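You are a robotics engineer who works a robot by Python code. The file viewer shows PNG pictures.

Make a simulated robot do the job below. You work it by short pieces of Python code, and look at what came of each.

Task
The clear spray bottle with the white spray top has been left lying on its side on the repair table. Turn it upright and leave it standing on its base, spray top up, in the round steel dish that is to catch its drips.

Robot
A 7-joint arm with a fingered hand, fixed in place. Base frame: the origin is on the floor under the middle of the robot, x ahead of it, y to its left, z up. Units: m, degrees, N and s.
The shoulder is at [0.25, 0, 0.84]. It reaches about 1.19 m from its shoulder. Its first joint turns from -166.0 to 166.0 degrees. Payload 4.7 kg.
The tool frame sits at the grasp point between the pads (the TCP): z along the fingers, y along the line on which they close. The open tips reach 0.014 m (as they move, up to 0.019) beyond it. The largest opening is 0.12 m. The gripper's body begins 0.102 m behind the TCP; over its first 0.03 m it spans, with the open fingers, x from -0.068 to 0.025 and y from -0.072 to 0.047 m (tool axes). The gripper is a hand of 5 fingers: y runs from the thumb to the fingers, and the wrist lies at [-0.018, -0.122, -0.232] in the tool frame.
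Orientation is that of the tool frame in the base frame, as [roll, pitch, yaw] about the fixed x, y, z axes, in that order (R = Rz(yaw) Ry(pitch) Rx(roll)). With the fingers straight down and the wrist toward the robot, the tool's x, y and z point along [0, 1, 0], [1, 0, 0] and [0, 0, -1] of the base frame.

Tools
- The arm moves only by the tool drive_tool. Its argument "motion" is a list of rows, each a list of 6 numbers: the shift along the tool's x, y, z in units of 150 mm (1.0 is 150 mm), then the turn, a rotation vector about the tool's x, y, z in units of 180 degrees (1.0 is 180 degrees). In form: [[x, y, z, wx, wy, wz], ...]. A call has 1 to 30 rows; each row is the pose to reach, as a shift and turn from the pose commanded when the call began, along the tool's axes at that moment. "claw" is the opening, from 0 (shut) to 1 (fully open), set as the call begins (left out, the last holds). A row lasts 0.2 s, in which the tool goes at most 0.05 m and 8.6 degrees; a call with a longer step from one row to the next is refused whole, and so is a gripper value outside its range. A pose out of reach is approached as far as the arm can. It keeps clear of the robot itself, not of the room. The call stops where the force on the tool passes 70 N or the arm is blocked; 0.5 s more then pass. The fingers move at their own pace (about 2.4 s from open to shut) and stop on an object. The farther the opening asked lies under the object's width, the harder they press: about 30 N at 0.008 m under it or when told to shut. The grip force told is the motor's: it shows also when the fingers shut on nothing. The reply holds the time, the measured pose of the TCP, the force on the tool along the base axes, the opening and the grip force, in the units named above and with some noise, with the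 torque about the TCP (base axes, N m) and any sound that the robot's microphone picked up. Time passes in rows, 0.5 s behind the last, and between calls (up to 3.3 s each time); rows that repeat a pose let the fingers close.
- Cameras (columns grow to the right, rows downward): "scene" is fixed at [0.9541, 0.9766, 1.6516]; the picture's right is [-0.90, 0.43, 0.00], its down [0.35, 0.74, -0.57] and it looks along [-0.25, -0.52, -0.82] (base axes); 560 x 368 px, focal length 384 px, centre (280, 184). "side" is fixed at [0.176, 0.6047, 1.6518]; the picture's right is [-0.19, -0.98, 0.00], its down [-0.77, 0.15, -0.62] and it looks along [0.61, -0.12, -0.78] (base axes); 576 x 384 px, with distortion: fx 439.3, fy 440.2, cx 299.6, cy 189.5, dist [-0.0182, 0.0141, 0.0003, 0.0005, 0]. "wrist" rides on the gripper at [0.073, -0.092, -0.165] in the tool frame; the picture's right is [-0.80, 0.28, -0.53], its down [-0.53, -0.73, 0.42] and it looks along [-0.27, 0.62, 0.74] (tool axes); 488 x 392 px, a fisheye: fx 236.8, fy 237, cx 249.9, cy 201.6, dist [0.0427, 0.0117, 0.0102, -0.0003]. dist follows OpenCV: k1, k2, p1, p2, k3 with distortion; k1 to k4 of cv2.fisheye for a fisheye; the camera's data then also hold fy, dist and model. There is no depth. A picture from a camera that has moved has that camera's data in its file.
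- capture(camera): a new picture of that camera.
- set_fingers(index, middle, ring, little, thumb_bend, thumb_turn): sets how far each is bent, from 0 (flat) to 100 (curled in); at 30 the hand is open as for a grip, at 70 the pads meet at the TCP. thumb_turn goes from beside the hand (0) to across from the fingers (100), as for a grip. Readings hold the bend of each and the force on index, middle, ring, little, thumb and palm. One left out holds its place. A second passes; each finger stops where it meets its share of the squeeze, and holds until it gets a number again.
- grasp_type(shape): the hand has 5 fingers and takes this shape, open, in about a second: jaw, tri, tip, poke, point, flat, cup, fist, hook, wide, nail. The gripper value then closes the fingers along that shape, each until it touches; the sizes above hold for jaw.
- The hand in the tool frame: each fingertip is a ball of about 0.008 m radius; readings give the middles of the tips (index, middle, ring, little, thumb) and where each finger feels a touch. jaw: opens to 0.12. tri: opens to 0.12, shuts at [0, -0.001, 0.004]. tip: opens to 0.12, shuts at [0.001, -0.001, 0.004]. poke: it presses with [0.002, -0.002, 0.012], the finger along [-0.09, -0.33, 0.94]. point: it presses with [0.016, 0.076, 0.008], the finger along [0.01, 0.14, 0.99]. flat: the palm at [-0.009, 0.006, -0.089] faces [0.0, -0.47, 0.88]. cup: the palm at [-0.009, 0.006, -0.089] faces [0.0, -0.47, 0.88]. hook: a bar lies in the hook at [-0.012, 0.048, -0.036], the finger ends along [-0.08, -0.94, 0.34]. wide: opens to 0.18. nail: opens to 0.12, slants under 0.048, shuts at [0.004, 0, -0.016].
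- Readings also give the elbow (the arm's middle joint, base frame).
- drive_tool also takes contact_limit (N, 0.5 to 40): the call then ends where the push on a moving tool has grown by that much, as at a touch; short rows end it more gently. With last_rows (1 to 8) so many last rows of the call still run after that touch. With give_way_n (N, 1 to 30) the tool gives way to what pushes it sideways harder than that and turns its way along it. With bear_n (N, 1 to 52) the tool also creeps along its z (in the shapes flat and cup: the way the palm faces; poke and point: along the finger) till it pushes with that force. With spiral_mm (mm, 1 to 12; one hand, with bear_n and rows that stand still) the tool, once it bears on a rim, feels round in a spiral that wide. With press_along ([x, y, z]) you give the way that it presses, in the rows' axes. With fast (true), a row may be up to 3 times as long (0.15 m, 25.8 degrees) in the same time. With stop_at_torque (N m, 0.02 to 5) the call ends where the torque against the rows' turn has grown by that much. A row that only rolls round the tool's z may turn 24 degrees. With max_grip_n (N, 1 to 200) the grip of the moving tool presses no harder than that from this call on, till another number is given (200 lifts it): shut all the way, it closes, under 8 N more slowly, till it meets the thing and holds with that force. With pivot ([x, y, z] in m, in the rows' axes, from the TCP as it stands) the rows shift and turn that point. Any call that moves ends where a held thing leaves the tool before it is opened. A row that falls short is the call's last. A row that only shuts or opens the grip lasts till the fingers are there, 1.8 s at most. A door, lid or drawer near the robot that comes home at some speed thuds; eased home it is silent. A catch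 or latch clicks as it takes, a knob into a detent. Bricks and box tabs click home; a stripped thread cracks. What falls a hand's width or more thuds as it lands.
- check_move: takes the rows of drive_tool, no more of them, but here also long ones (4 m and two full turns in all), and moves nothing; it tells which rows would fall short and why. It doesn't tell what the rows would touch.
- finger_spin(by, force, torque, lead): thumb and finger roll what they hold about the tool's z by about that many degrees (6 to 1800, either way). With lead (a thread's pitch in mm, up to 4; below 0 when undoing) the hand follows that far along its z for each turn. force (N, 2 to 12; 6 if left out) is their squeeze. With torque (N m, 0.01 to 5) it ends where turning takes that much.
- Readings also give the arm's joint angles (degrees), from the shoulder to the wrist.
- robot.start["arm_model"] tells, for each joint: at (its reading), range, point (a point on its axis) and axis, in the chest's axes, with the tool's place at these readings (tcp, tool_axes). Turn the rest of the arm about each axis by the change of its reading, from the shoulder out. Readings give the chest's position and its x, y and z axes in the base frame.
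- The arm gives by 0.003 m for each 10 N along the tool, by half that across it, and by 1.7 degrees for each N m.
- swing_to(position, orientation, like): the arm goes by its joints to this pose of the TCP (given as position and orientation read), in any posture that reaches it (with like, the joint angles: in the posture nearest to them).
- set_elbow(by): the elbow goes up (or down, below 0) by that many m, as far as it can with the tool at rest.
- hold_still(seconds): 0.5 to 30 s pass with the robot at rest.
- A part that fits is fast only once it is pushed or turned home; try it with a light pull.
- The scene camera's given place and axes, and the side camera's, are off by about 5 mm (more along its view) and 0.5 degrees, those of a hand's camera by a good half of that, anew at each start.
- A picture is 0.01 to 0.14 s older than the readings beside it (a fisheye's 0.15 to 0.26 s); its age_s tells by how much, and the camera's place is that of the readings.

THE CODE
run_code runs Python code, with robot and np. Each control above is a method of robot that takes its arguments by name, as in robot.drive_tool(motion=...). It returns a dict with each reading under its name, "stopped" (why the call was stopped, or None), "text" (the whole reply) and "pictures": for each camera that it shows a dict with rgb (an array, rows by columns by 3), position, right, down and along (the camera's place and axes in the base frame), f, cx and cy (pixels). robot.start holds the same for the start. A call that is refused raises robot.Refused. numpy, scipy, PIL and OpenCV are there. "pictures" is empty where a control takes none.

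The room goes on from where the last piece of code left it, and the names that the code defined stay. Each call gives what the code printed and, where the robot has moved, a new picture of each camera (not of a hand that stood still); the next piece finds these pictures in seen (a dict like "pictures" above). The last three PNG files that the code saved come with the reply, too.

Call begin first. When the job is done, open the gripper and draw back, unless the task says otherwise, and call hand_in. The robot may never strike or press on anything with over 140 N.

Request:
begin()

```text
The code runs in /workdir/runs/start0.
time_s: 0.0
position: [0.4565, 0.2875, 0.9815]
orientation: [-180.0, 0.0, 90.0]
contact_force: [-0.1, -0.1, -0.1]
wrist_torque: [0.0, -0.03, -0.02]
opening: 0.1195
grip_force: 0.1
shape: jaw
bend: [30.0, 30.0, 30.0, 30.0, 30.0, 97.0]
finger forces: [0.0, 0.0, 0.0, 0.0, 0.0, 0.1]
fingertips: [[0.0064, 0.0683, 0.005], [-0.0137, 0.0675, 0.005], [-0.0331, 0.0693, -0.0001], [-0.0507, 0.0671, -0.0227], [-0.0006, -0.0691, 0.0032]]
joint angles: [-72.4, -30.1, 15.4, 121.4, -38.8, 66.2, 86.4]
elbow: [0.2077, -0.1366, 1.2984]
chest position: [0.2502, 0.0002, 0.8385]
chest axes: [[1.0, 0.0, -0.0001], [0.0, 1.0, 0.0], [0.0001, 0.0, 1.0]]
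at 0 s; pictures: scene, wrist, side
```

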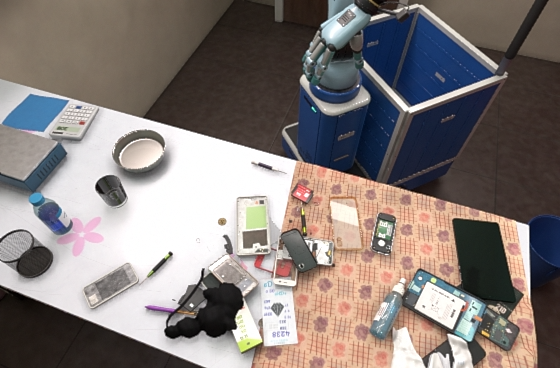

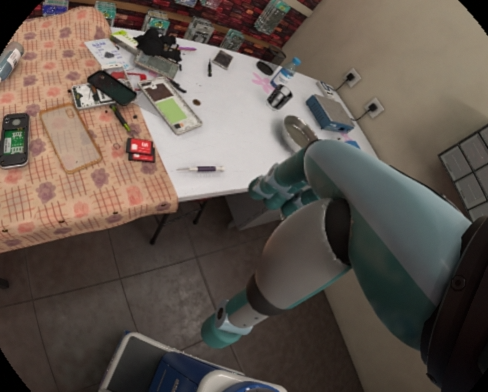

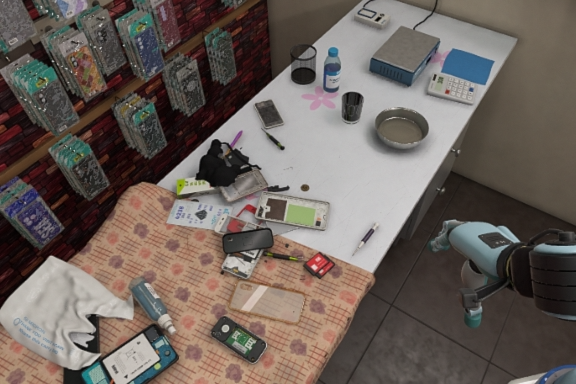

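```python
from PIL import Image
import json
print(robot.start.keys())
print(robot.start['arm_model'])
for k,p in robot.start['pictures'].items():
    print(k,{a:b for a,b in p.items() if a!='rgb'})
def save(p,name,box=None,s=3):
    im=Image.fromarray(p['rgb'])
    if box: im=im.crop(box)
    im=im.resize((im.width*s,im.height*s),Image.BICUBIC); im.save(name)
P=robot.start['pictures']
save(P['scene'],'a.png');save(P['side'],'b.png');save(P['wrist'],'c.png')
```

```text
dict_keys(['stopped', 'text', 'time_s', 'position', 'orientation', 'contact_force', 'wrist_torque', 'opening', 'grip_force', 'shape', 'bend', 'finger forces', 'fingertips', 'joint angles', 'elbow', 'chest position', 'chest axes', 'pictures', 'arm_model'])
{'at': [-72.44, -30.06, 15.42, 121.37, -38.79, 66.18, 86.37], 'range': [[-164.0, 164.0], [-84.0, 118.0], [-26.0, 95.0], [2.0, 147.0], [-164.0, 164.0], [-115.0, 115.0], [-172.0, 172.0]], 'point': [[-0.0001, 0.0, -0.1599], [-0.0001, 0.0, 0.0001], [-0.0369, -0.1165, 0.2111], [-0.0431, -0.136, 0.4577], [0.0005, 0.002, 0.4586], [0.0855, 0.2705, 0.374], [0.1276, 0.2705, 0.3181]], 'axis': [[0.0001, 0.0, -1.0], [-0.9534, 0.3017, -0.0001], [-0.9534, 0.3017, -0.0001], [-0.9534, 0.3017, -0.0001], [0.289, 0.9131, -0.2877], [-0.7975, 0.0633, -0.6001], [0.6013, 0.0002, -0.799]], 'slides': [False, False, False, False, False, False, False], 'tcp': [0.2078, 0.2884, 0.1417], 'tool_axes': [[-0.0001, 1.0, 0.0002], [1.0, 0.0001, -0.0007], [-0.0007, 0.0002, -1.0]]}
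scene {'position': array([0.9541, 0.9766, 1.6516]), 'right': array([-0.9036,  0.4284,  0.    ]), 'down': array([ 0.3513,  0.7408, -0.5725]), 'along': array([-0.2453, -0.5173, -0.8199]), 'f': 383.5, 'cx': 280.0, 'cy': 184.0, 'age_s': 0.125}
wrist {'position': array([0.3675, 0.3626, 1.146 ]), 'right': array([ 0.2806, -0.8031,  0.5257]), 'down': array([-0.7323, -0.5331, -0.4237]), 'along': array([ 0.6205, -0.266 , -0.7377]), 'f': 236.8, 'cx': 249.9, 'cy': 201.6, 'fy': 237.0, 'dist': array([ 0.0427,  0.0117,  0.0102, -0.0003]), 'model': 'fisheye', 'age_s': 0.184}
side {'position': array([0.176 , 0.6047, 1.6518]), 'right': array([-0.1899, -0.9818,  0.    ]), 'down': array([-0.7698,  0.1489, -0.6207]), 'along': array([ 0.6094, -0.1179, -0.784 ]), 'f': 439.3, 'cx': 299.6, 'cy': 189.5, 'fy': 440.2, 'dist': array([-0.0182,  0.0141,  0.0003,  0.0005,  0.    ]), 'model': 'radial', 'age_s': 0.124}
at 0 s; pictures: a.png, b.png, c.png
```

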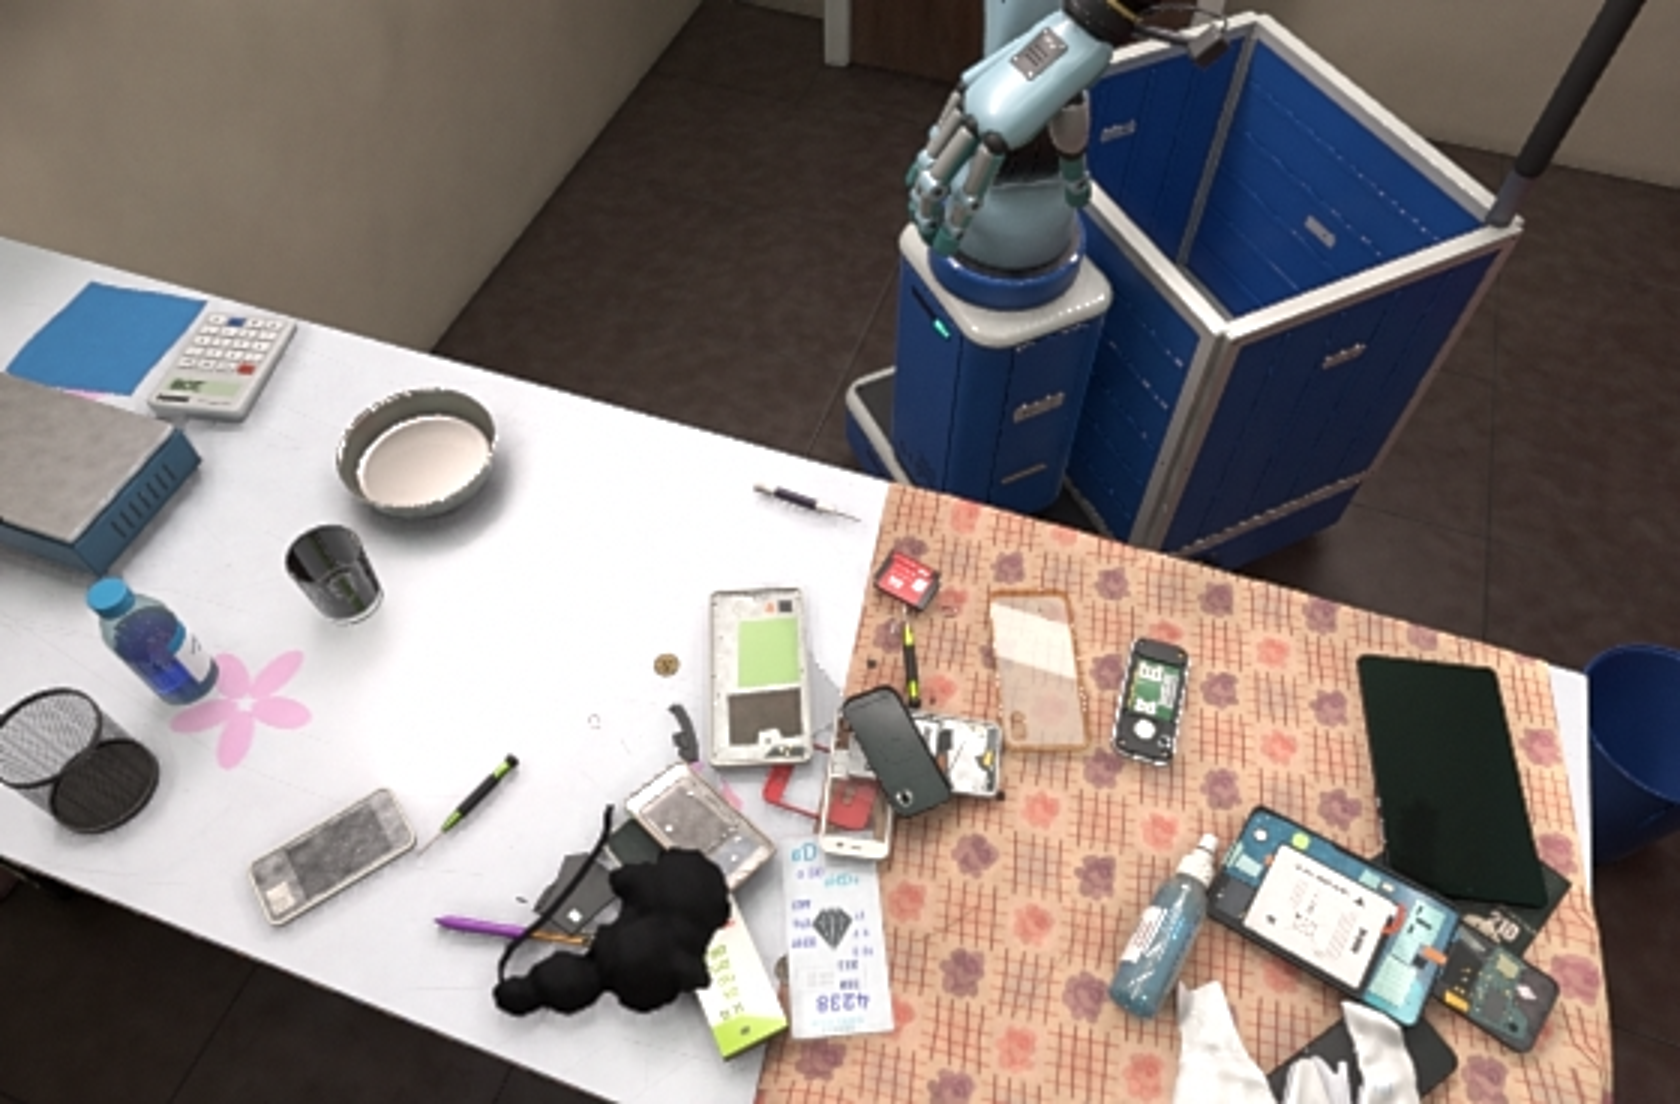

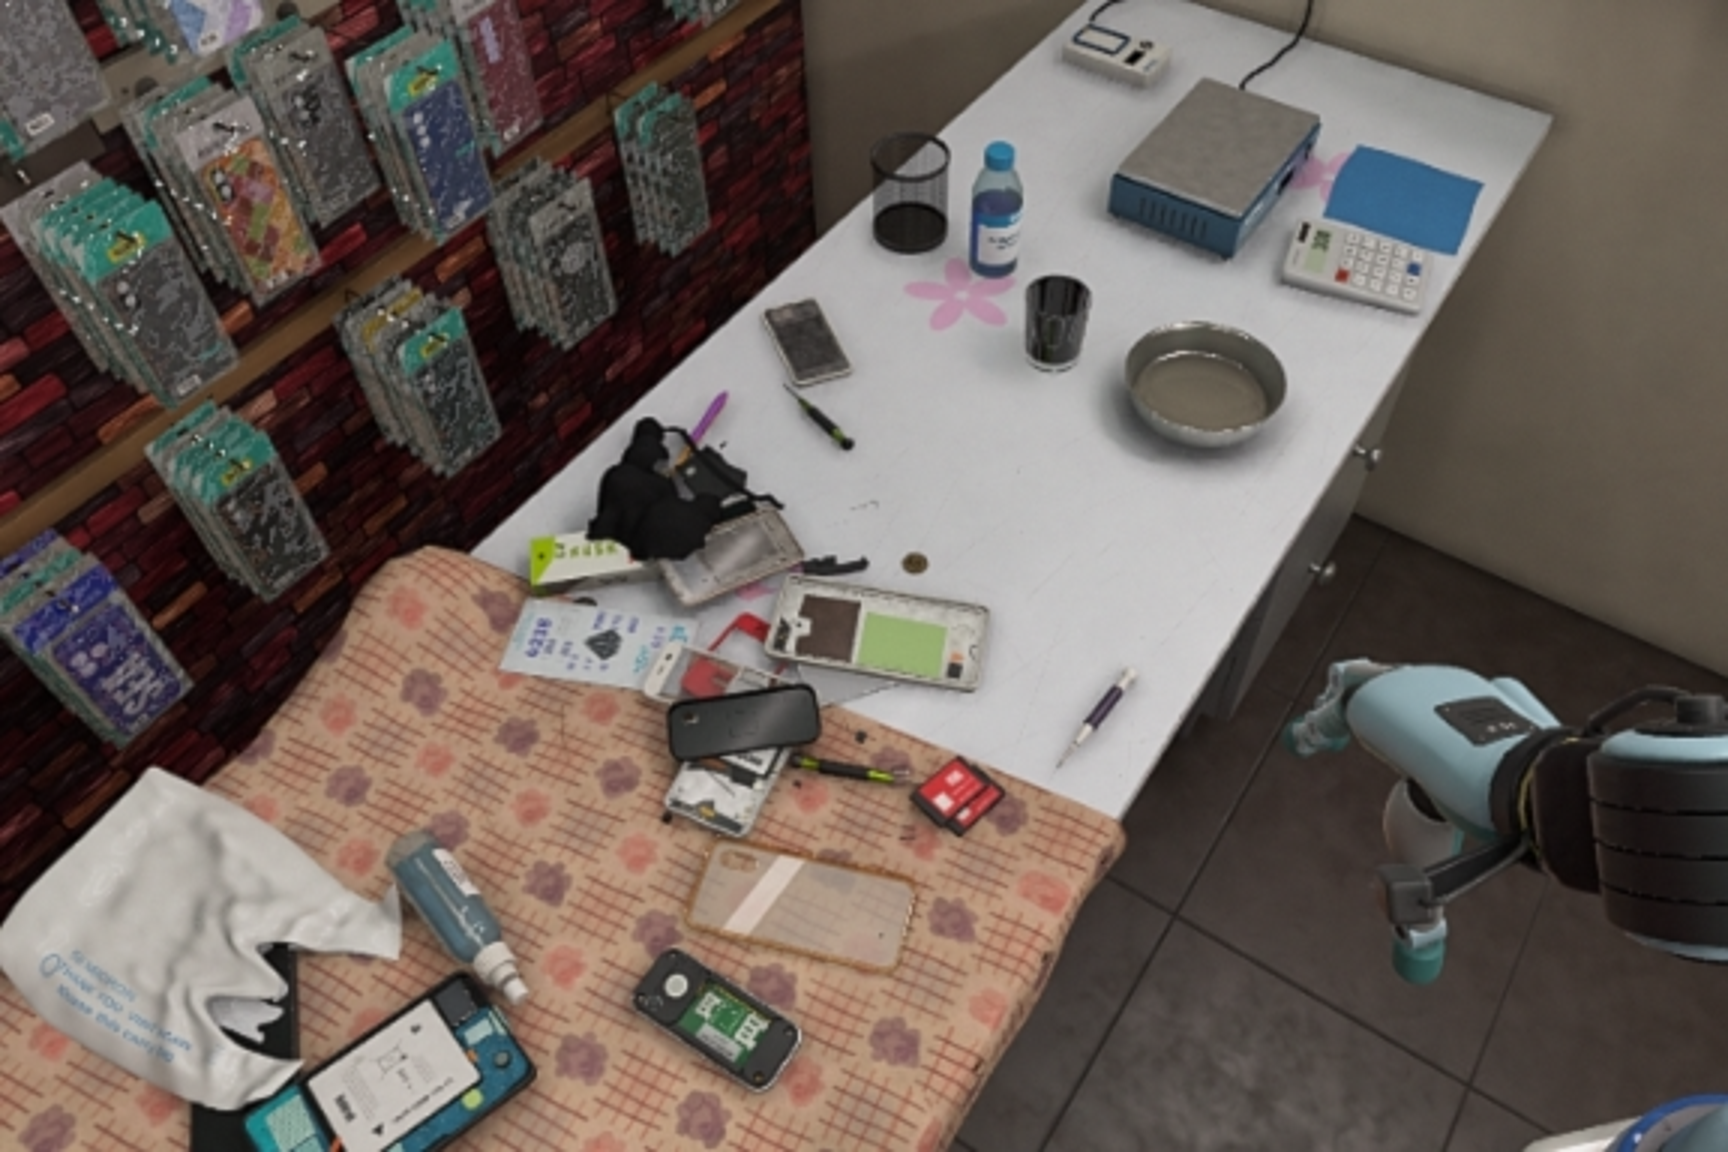

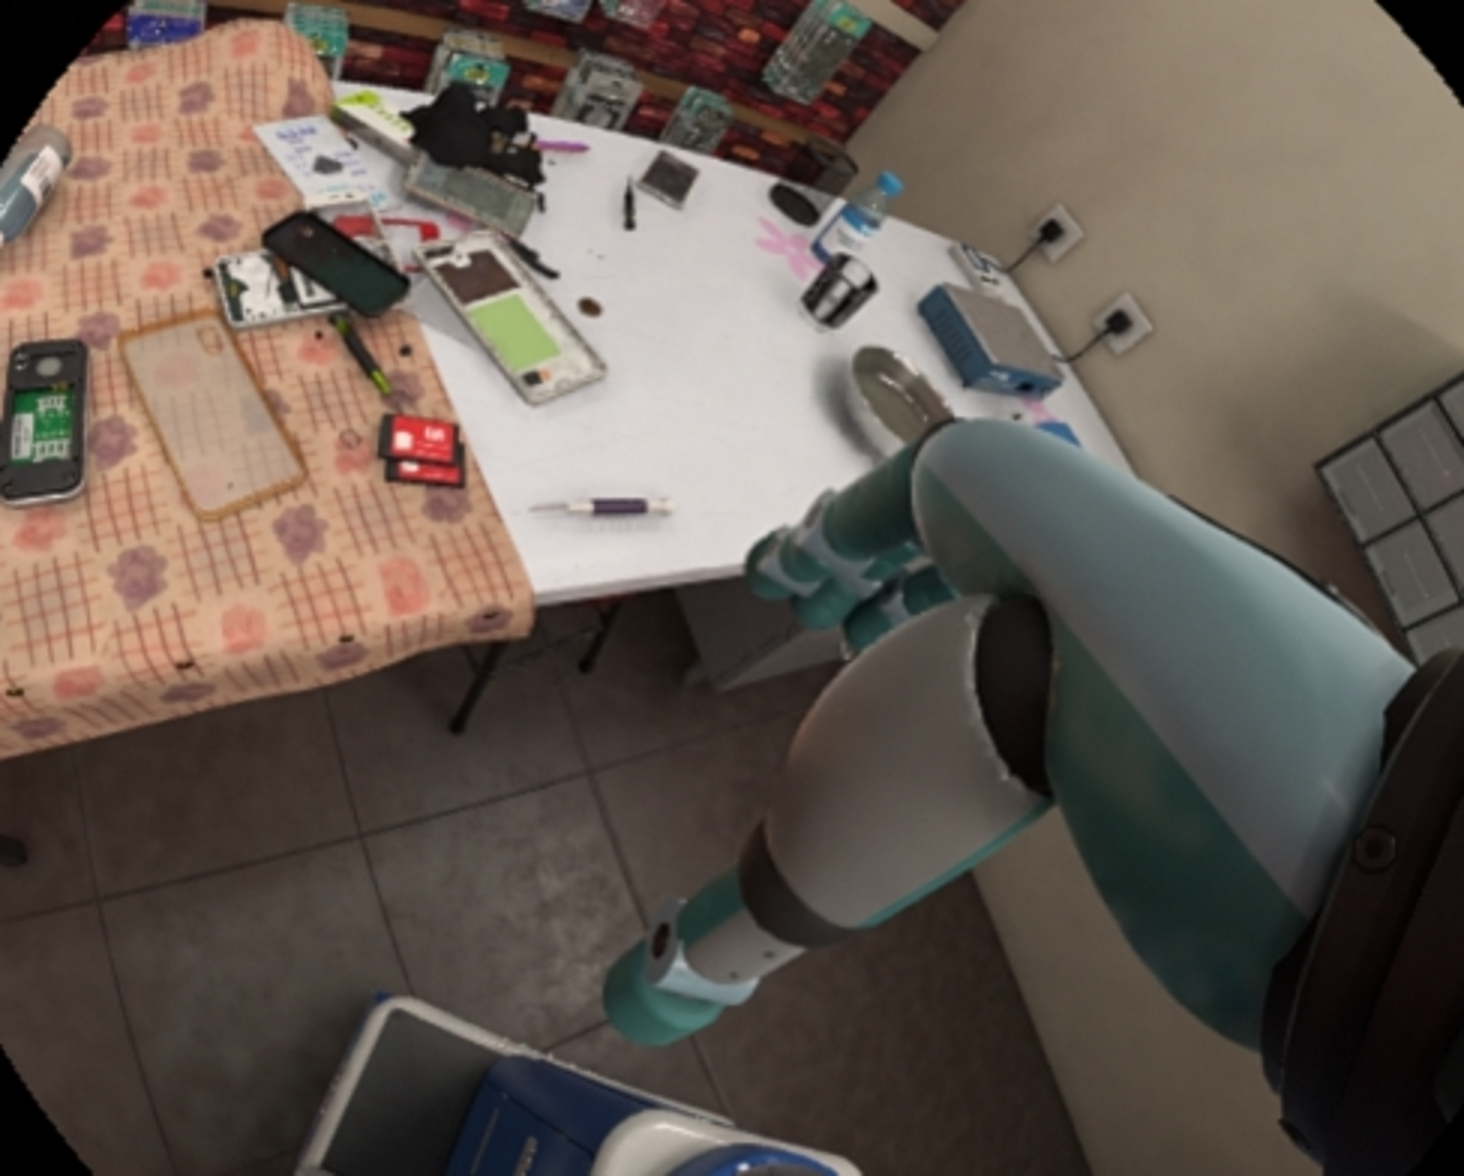

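```python
import cv2
from scipy.spatial.transform import Rotation as Rot
np.set_printoptions(precision=4,suppress=True)
def ray(p,u,v):
    K=np.array([[p['f'],0,p['cx']],[0,p.get('fy',p['f']),p['cy']],[0,0,1.]])
    pt=np.array([[[u,v]]],float)
    m=p.get('model')
    if m=='fisheye': n=cv2.fisheye.undistortPoints(pt,K,np.array(p['dist'],float))[0,0]
    elif m=='radial': n=cv2.undistortPoints(pt,K,np.array(p['dist'],float))[0,0]
    else: n=np.array([(u-p['cx'])/p['f'],(v-p['cy'])/p['f']])
    d=n[0]*np.array(p['right'])+n[1]*np.array(p['down'])+np.array(p['along'])
    return np.array(p['position']),d/np.linalg.norm(d)
def proj(p,X):
    X=np.atleast_2d(X)-np.array(p['position'])
    c=np.stack([X@p['right'],X@p['down'],X@p['along']],1)
    K=np.array([[p['f'],0,p['cx']],[0,p.get('fy',p['f']),p['cy']],[0,0,1.]])
    m=p.get('model')
    if m=='fisheye':
        r=np.hypot(c[:,0],c[:,1]); th=np.arctan2(r,c[:,2]); k=p['dist']
        td=th*(1+k[0]*th**2+k[1]*th**4+k[2]*th**6+k[3]*th**8)
        s=td/np.maximum(r,1e-9)
        return np.stack([K[0,0]*c[:,0]*s+K[0,2],K[1,1]*c[:,1]*s+K[1,2]],1)
    d=np.array(p['dist'],float) if m=='radial' else np.zeros(5)
    return cv2.projectPoints(c,np.zeros(3),np.zeros(3),K,d)[0][:,0]
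def tri(*obs):
    A=np.zeros((3,3));b=np.zeros(3);rs=[]
    for p,u,v in obs:
        o,d=ray(p,u,v);M=np.eye(3)-np.outer(d,d);A+=M;b+=M@o;rs.append((o,M))
    X=np.linalg.solve(A,b)
    return X,[round(float(np.linalg.norm(M@(X-o))),4) for o,M in rs]
def onz(p,u,v,z):
    o,d=ray(p,u,v);return o+d*(z-o[2])/d[2]
S,D,W=P['scene'],P['side'],P['wrist']
def t3(p,u,v,s=3): return (p,(u+.5)/s-.5,(v+.5)/s-.5)
for n,o in dict(coin=[(S,666,664),(D,915,562),(W,589,306)],
  tip=[(S,1209,838),(D,519,997)],base=[(S,1133,1003),(D,408,848)],
  pentip=[(S,858,519),(D,1058,768),(W,531,510)],
  dishc=[(S,417,451),(D,1206,378)],dishb=[(S,422,462),(D,1200,392)],
  flower=[(S,243,705),(D,961,294)],purple=[(S,436,921),(D,725,393),(W,589,148)],
  cap=[(S,109,593),(D,1000,150),(W,889,181)],phonecam=[(S,1143,729),(D,676,986),(W,48,367)],
  corner=[(S,890,484),(D,1120,815),(W,533,595)],green=[(S,1300,841),(D,472,1099)]).items():
    print(n,*tri(*[t3(*a) for a in o]))
save(S,'a.png',(350,250,450,368),10);save(D,'b.png',(100,250,210,360),10)
```

```text
coin [0.8769 0.4574 0.7584] [0.0027, 0.0018, 0.0037]
tip [0.5456 0.7967 0.773 ] [0.0002, 0.0002]
base [0.6715 0.8755 0.7748] [0.0015, 0.0015]
pentip [0.6547 0.3892 0.7628] [0.0028, 0.0016, 0.003]
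dishc [1.0173 0.1473 0.79  ] [0.0005, 0.0005]
dishb [1.0169 0.1496 0.774 ] [0.0017, 0.0017]
flower [1.2245 0.3351 0.7529] [0.0025, 0.0025]
purple [1.1167 0.5955 0.7606] [0.0024, 0.0021, 0.0018]
cap [1.2597 0.2955 0.895 ] [0.0054, 0.0005, 0.0059]
phonecam [0.5359 0.6931 0.77  ] [0.0016, 0.0021, 0.0021]
corner [0.606  0.3567 0.757 ] [0.0011, 0.005, 0.0045]
green [0.4826 0.8287 0.7734] [0.0014, 0.0014]
at 0 s; pictures: a.png, b.png
```

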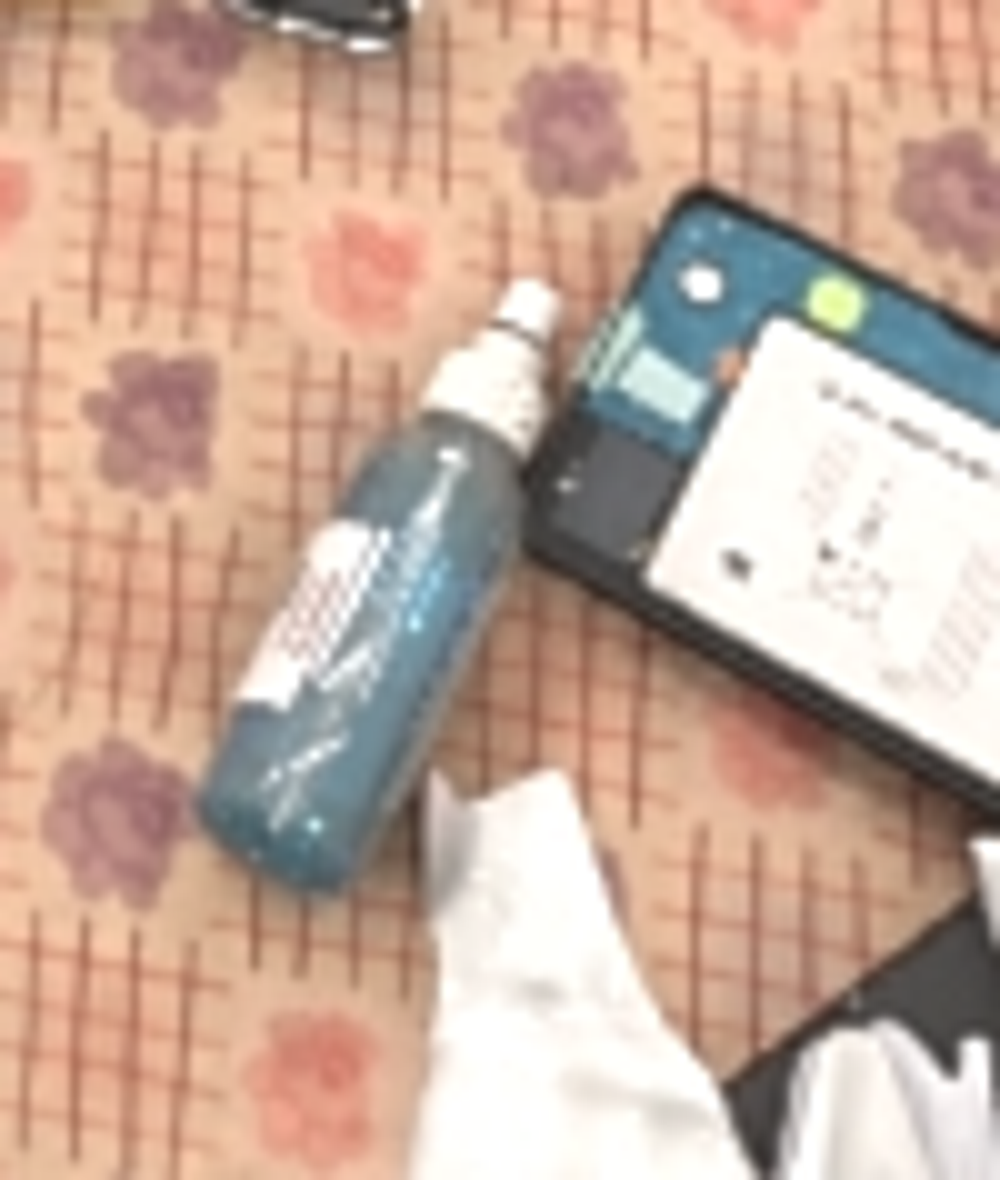

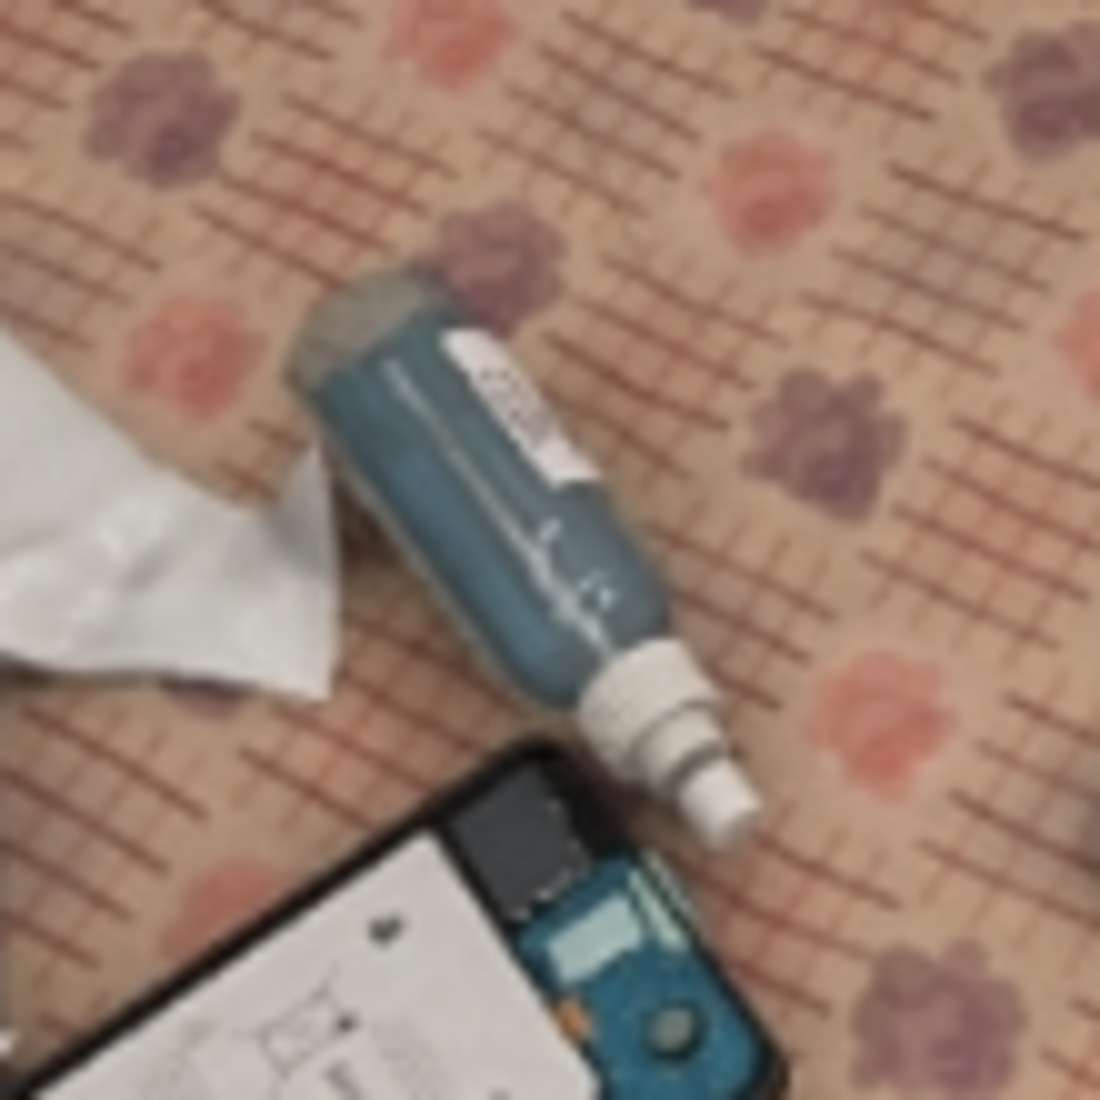

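```python
from PIL import ImageDraw
def ortho(p,z,x0,x1,y0,y1,res=0.001,grid=0.05):
    # image: up = +x, left = +y
    xs=np.arange(x1,x0,-res);ys=np.arange(y1,y0,-res)
    XX,YY=np.meshgrid(xs,ys,indexing='ij')
    uv=proj(p,np.stack([XX.ravel(),YY.ravel(),np.full(XX.size,z)],1)).astype(np.float32).reshape(*XX.shape,2)
    im=Image.fromarray(cv2.remap(np.ascontiguousarray(p['rgb']),uv[...,0],uv[...,1],cv2.INTER_CUBIC))
    d=ImageDraw.Draw(im,'RGBA')
    for x in np.arange(np.ceil(x0/grid)*grid,x1,grid):
        r=(x1-x)/res;d.line([(0,r),(im.width,r)],fill=(0,255,0,70));d.text((2,r),'%.2f'%x,fill=(255,0,0,255))
    for y in np.arange(np.ceil(y0/grid)*grid,y1,grid):
        c=(y1-y)/res;d.line([(c,0),(c,im.height)],fill=(0,255,0,70));d.text((c,2),'%.2f'%y,fill=(255,0,0,255))
    return im
ortho(S,0.757,0.2,1.5,-0.2,1.2,0.001,0.1).save('a.png')
ortho(D,0.757,0.2,1.5,-0.2,1.2,0.001,0.1).save('b.png')
a=ortho(S,0.776,0.48,0.78,0.7,1.0,0.0004,0.02);b=ortho(D,0.776,0.48,0.78,0.7,1.0,0.0004,0.02)
c=Image.new('RGB',(a.width*2,a.height));c.paste(a,(0,0));c.paste(b,(a.width,0));c.save('c.png')
```

```text
at 0 s; pictures: a.png, b.png, c.png
```

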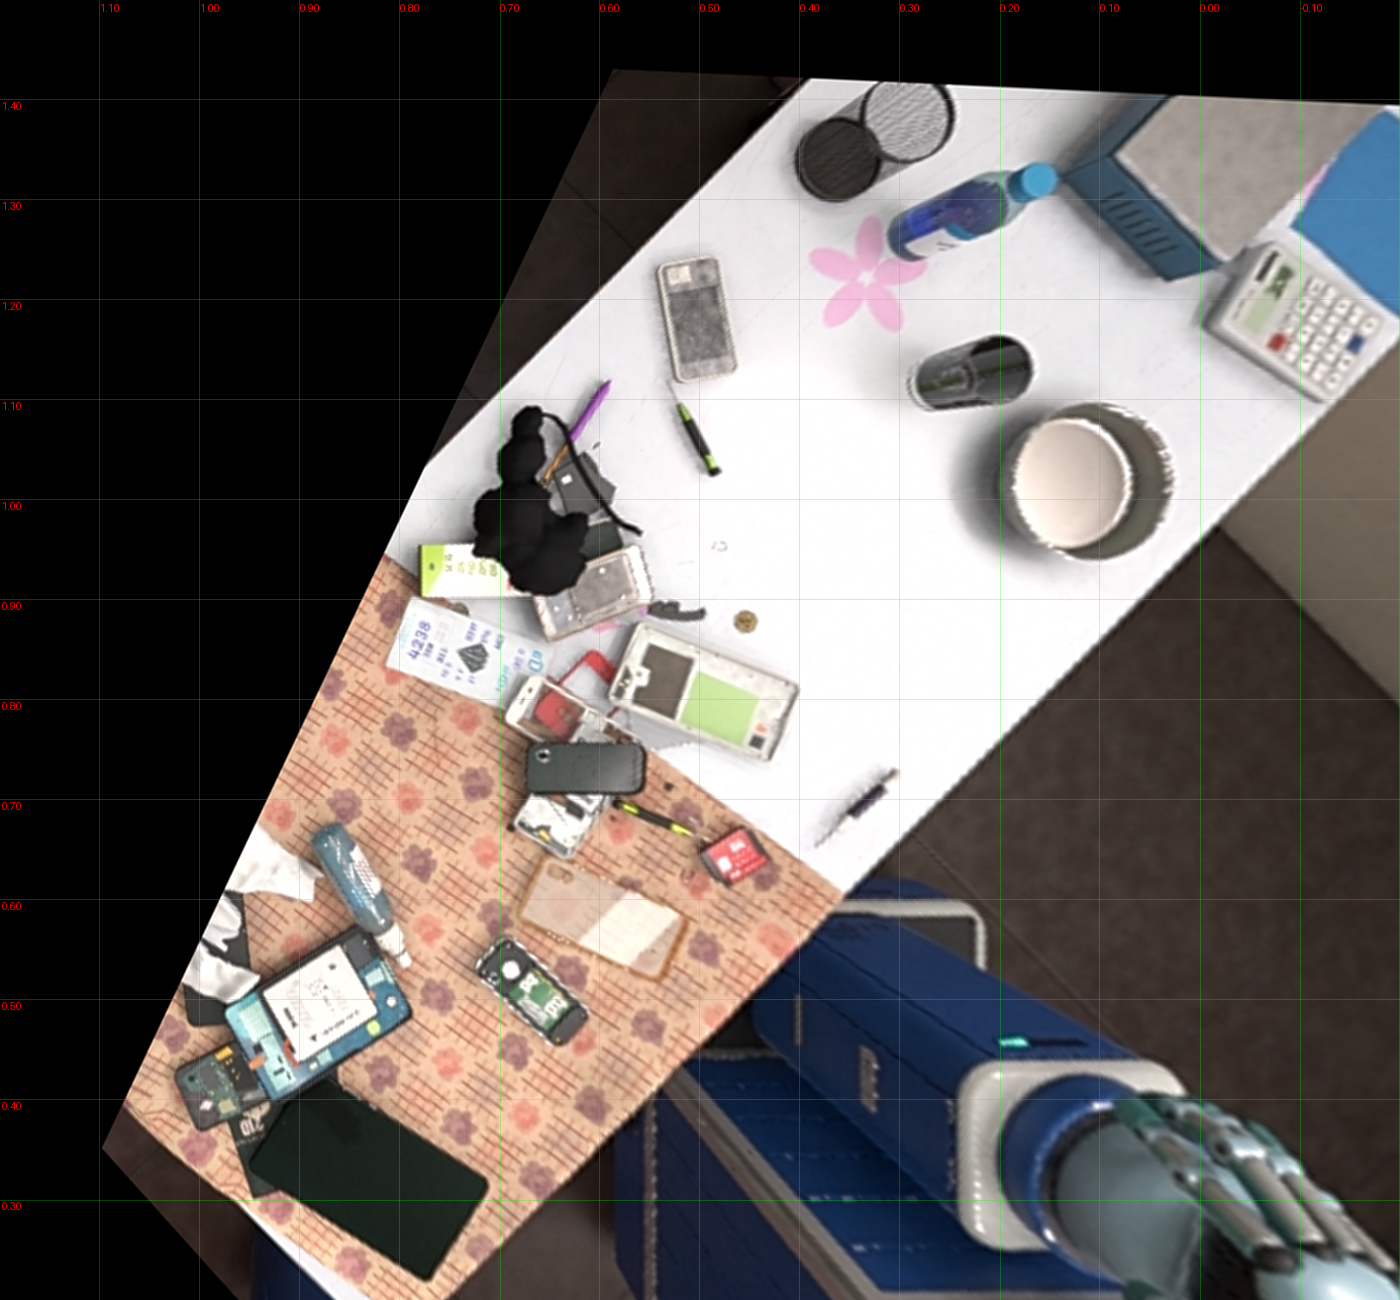

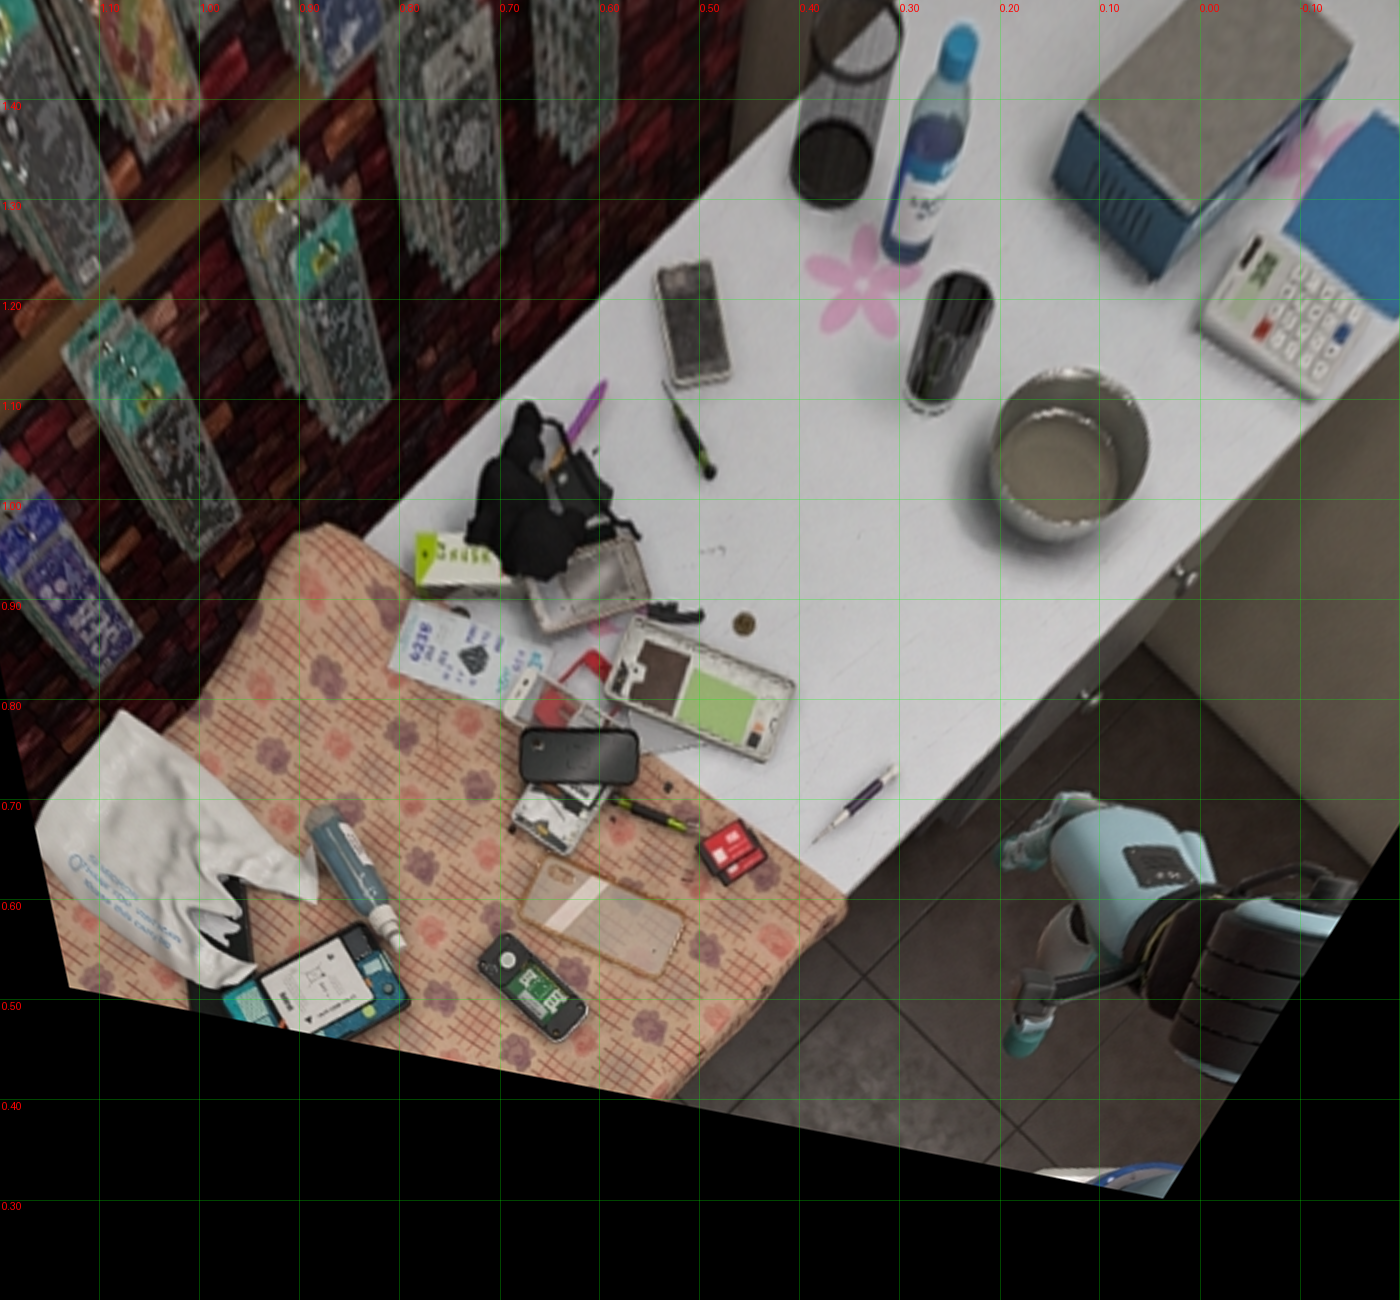

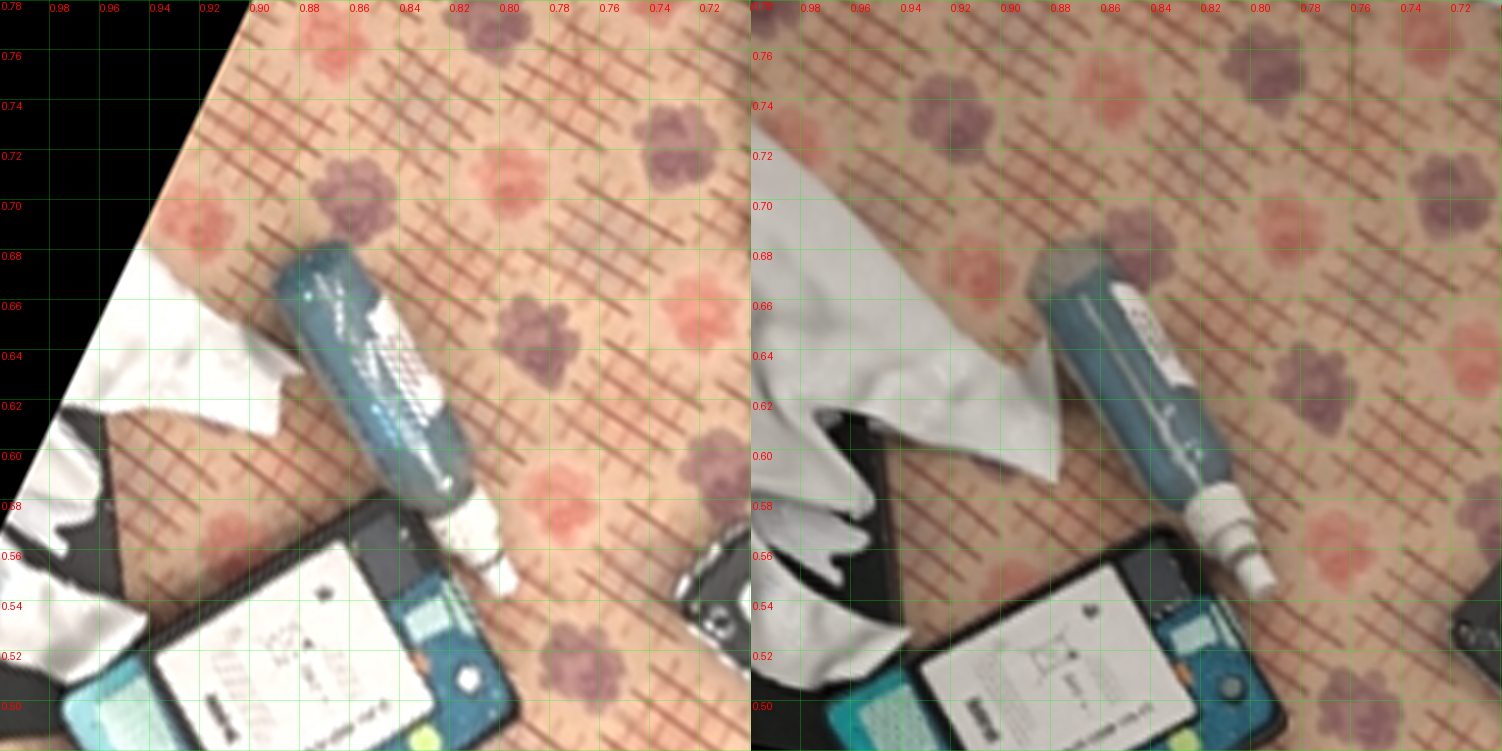

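```python
AM=robot.start['arm_model'];CH=np.array([0.2502,0.0002,0.8385])
def fk(q,full=False):
    R=np.eye(3);t=np.zeros(3);pts=[]
    for i in range(7):
        ax=np.array(AM['axis'][i]);ax=ax/np.linalg.norm(ax);p=np.array(AM['point'][i])
        pts.append(R@p+t+CH)
        Ri=Rot.from_rotvec(ax*np.radians(q[i]-AM['at'][i])).as_matrix()
        t=R@(p-Ri@p)+t;R=R@Ri
    X=R@np.array(AM['tcp'])+t+CH;Rt=R@np.array(AM['tool_axes']).T
    return (X,Rt,np.array(pts)) if full else (X,Rt)
from scipy.optimize import least_squares
RG=np.array(AM['range'])
def ik(X,R,q0):
    q0=np.clip(np.array(q0,float),RG[:,0]+.1,RG[:,1]-.1)
    def f(q):
        x,r=fk(q);return np.r_[(x-X)*10,Rot.from_matrix(r@R.T).as_rotvec()*2,(q-q0)*1e-4]
    s=least_squares(f,q0,bounds=(RG[:,0],RG[:,1]));return s.x,np.linalg.norm(s.fun[:6])
last=robot.start
def pose(r=None):
    r=r or last
    return np.array(r['position'],float),Rot.from_euler('xyz',r['orientation'],degrees=True).as_matrix()
def rows_to(wps,step=0.03,ang=6,start=None):
    p0,R0=start or pose();rows=[];pa,Ra=p0,R0
    for pb,Rb in wps:
        pb=np.array(pb,float);rv=Rot.from_matrix(Ra.T@Rb).as_rotvec()
        n=max(1,int(np.ceil(max(np.linalg.norm(pb-pa)/step,np.degrees(np.linalg.norm(rv))/ang))))
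        for k in range(1,n+1):
            p=pa+(pb-pa)*k/n;R=Ra@Rot.from_rotvec(rv*k/n).as_matrix()
            rows.append([float(v) for v in np.r_[R0.T@(p-p0)/0.15,Rot.from_matrix(R0.T@R).as_rotvec()/np.pi]])
        pa,Ra=pb,Rb
    return rows
def rep(r):
    print({k:r.get(k) for k in ['stopped','time_s','position','orientation','contact_force','wrist_torque','opening','grip_force','finger forces','joint angles','elbow']})
Z=np.array([0,0,1.])
B=np.array([0.675,0.877,0.775]);a=np.array([-0.132,-0.080,0]);a/=np.linalg.norm(a)
def Rgrasp(a,th):
    th=np.radians(th);z=-np.sin(th)*a-np.cos(th)*Z;x=np.cos(th)*a-np.sin(th)*Z
    return np.stack([x,np.cross(z,x),z],1)
def Rplace(az,th):
    th=np.radians(th);h=np.array([np.cos(np.radians(az)),np.sin(np.radians(az)),0])
    z=np.cos(th)*h-np.sin(th)*Z;x=np.cos(th)*Z+np.sin(th)*h
    return np.stack([x,np.cross(z,x),z],1)
q0=AM['at']
for th in (20,30,40):
    Rg=Rgrasp(a,th);q,e=ik(B+a*0.08,Rg,q0);print(th,q.round(),e,fk(q,1)[2][3:].round(2).tolist())
    for az in (-30,0,30,60,90):
        q2,e=ik(np.array([1.017,0.148,0.84]),Rplace(az,th),q);print('   ',az,q2.round(),round(e,3),fk(q2,1)[2][3:].round(2).tolist())
Rg=Rgrasp(a,30)
print(robot.check_move(motion=rows_to([(B+a*0.08+Z*0.2,Rg),(B+a*0.08,Rg)],0.1,15))['text'])
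print(onz(S,500,72,0.75),onz(S,500,72,0.85),onz(S,408,110,0.75),onz(S,408,110,0.85))
```

```text
20 [ -62.   44.    4.   67. -140.  -36.   87.] 0.0001230087876200594 [[0.43, 0.34, 1.15], [0.49, 0.46, 1.12], [0.62, 0.7, 1.0], [0.61, 0.74, 0.95]]
    -30 [ -30.   45.    0.   85.  -72.   86. -151.] 0.0 [[0.58, 0.19, 1.15], [0.69, 0.25, 1.09], [0.88, 0.37, 0.9], [0.91, 0.3, 0.88]]
    0 [ -26.   33.    3.  107. -100.   62. -141.] 0.0 [[0.53, 0.14, 1.22], [0.63, 0.19, 1.13], [0.79, 0.27, 0.9], [0.85, 0.23, 0.88]]
    30 [ -15.   23.   10.  115. -146.   45. -120.] 0.0 [[0.5, 0.07, 1.24], [0.61, 0.1, 1.15], [0.76, 0.14, 0.9], [0.83, 0.13, 0.88]]
    60 [ -2.  18.  22. 105. -29. -42.  95.] 0.0 [[0.51, 0.01, 1.23], [0.63, 0.01, 1.14], [0.8, 0.01, 0.9], [0.86, 0.04, 0.88]]
    90 [  7.  31.  14.  93. -77. -57. 121.] 0.0 [[0.57, -0.04, 1.19], [0.7, -0.05, 1.12], [0.89, -0.08, 0.9], [0.94, -0.02, 0.88]]
30 [ -64.   40.    5.   75. -132.  -23.   74.] 0.00012482278527865836 [[0.41, 0.32, 1.17], [0.47, 0.45, 1.13], [0.58, 0.68, 0.99], [0.59, 0.73, 0.94]]
    -30 [ -29.   44.   -1.   84.  -65.   84. -162.] 0.0 [[0.57, 0.18, 1.16], [0.69, 0.24, 1.12], [0.9, 0.36, 0.94], [0.92, 0.3, 0.91]]
    0 [ -26.   32.    1.  105.  -90.   58. -157.] 0.0 [[0.51, 0.13, 1.23], [0.63, 0.18, 1.16], [0.81, 0.27, 0.94], [0.86, 0.23, 0.91]]
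    30 [ -16.   24.    4.  115. -135.   36. -137.] 0.0 [[0.49, 0.07, 1.26], [0.6, 0.1, 1.17], [0.77, 0.15, 0.94], [0.84, 0.14, 0.91]]
    60 [ -3.  15.  22. 103. -32. -29.  93.] 0.0 [[0.49, 0.01, 1.24], [0.62, 0.02, 1.17], [0.81, 0.03, 0.94], [0.87, 0.05, 0.91]]
    90 [  6.  30.  10.  95. -83. -49. 122.] 0.0 [[0.56, -0.03, 1.21], [0.68, -0.04, 1.15], [0.89, -0.06, 0.94], [0.94, -0.01, 0.91]]
40 [ -65.   36.    9.   80. -108.  -13.   44.] 8.556239422804148e-05 [[0.4, 0.32, 1.18], [0.45, 0.44, 1.13], [0.55, 0.66, 0.96], [0.56, 0.72, 0.92]]
    -30 [ -28.   47.  -10.   85.  -58.   83. -172.] 0.029 [[0.57, 0.17, 1.17], [0.69, 0.23, 1.13], [0.91, 0.35, 0.97], [0.93, 0.29, 0.94]]
    0 [ -25.   36.  -10.  107.  -79.   55. -172.] 0.038 [[0.51, 0.12, 1.24], [0.63, 0.18, 1.17], [0.82, 0.27, 0.97], [0.87, 0.23, 0.94]]
    30 [ -16.   24.    1.  113. -114.   29. -163.] 0.0 [[0.48, 0.07, 1.26], [0.6, 0.1, 1.19], [0.79, 0.16, 0.98], [0.85, 0.14, 0.94]]
    60 [ -5.  15.  18. 102. -34. -17.  91.] 0.0 [[0.48, 0.02, 1.25], [0.61, 0.03, 1.18], [0.82, 0.05, 0.98], [0.87, 0.06, 0.94]]
    90 [  4.  29.   6.  96. -92. -41. 125.] 0.0 [[0.54, -0.02, 1.23], [0.67, -0.03, 1.17], [0.89, -0.04, 0.98], [0.94, 0.0, 0.94]]
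every row is in reach
fingertips at the last pose, as now bent (base frame): [[0.569, 0.893, 0.768], [0.584, 0.902, 0.777], [0.596, 0.91, 0.792], [0.601, 0.911, 0.82], [0.645, 0.778, 0.772]]
[-0.2425  0.3027  0.75  ] [-0.1098  0.3774  0.85  ] [0.1729 0.3192 0.75  ] [0.2596 0.3921 0.85  ]
at 0 s; pictures: scene, wrist, side
```

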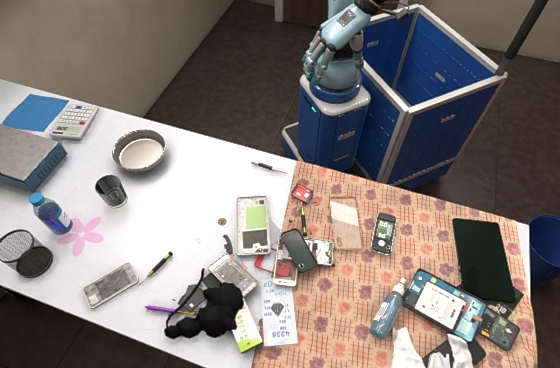

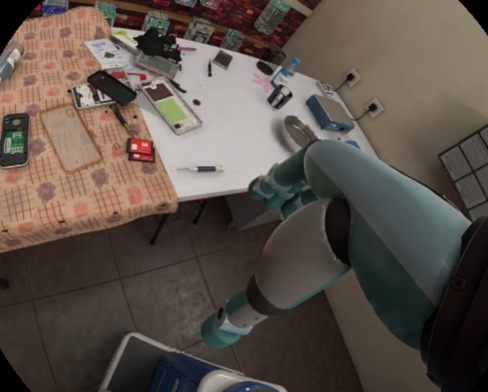

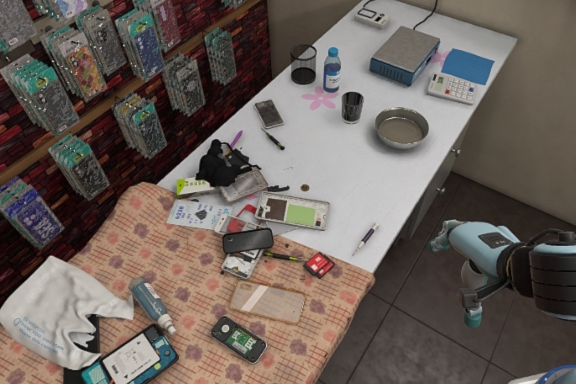

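```python
def go(wps,step=0.03,ang=6,hold=0,**kw):
    global last
    rows=rows_to(wps,step,ang)
    rows+= [rows[-1]]*hold
    assert len(rows)<=30,len(rows)
    last=robot.drive_tool(motion=rows,**kw);rep(last);return last
G=B+a*0.08
wps=[(G+Z*0.18,Rg)]
print(robot.check_move(motion=rows_to(wps,0.03,5))['text'])
go(wps,0.03,5)
```

```text
every row is in reach
fingertips at the last pose, as now bent (base frame): [[0.569, 0.892, 0.948], [0.584, 0.902, 0.957], [0.597, 0.91, 0.972], [0.602, 0.911, 1.0], [0.645, 0.778, 0.952]]
{'stopped': None, 'time_s': 5.8, 'position': [0.6078, 0.8352, 0.9548], 'orientation': [-179.9, 29.9, -148.6], 'contact_force': [-0.4, 0.3, 0.2], 'wrist_torque': [0.04, -0.02, 0.02], 'opening': 0.1197, 'grip_force': 0.1, 'finger forces': [0.0, 0.0, 0.0, 0.0, 0.0, 0.0], 'joint angles': [-63.7, 34.8, 3.6, 62.4, 27.8, 39.0, -83.2], 'elbow': [0.391, 0.2904, 1.2039]}
at 6 s; pictures: scene, wrist, side
```

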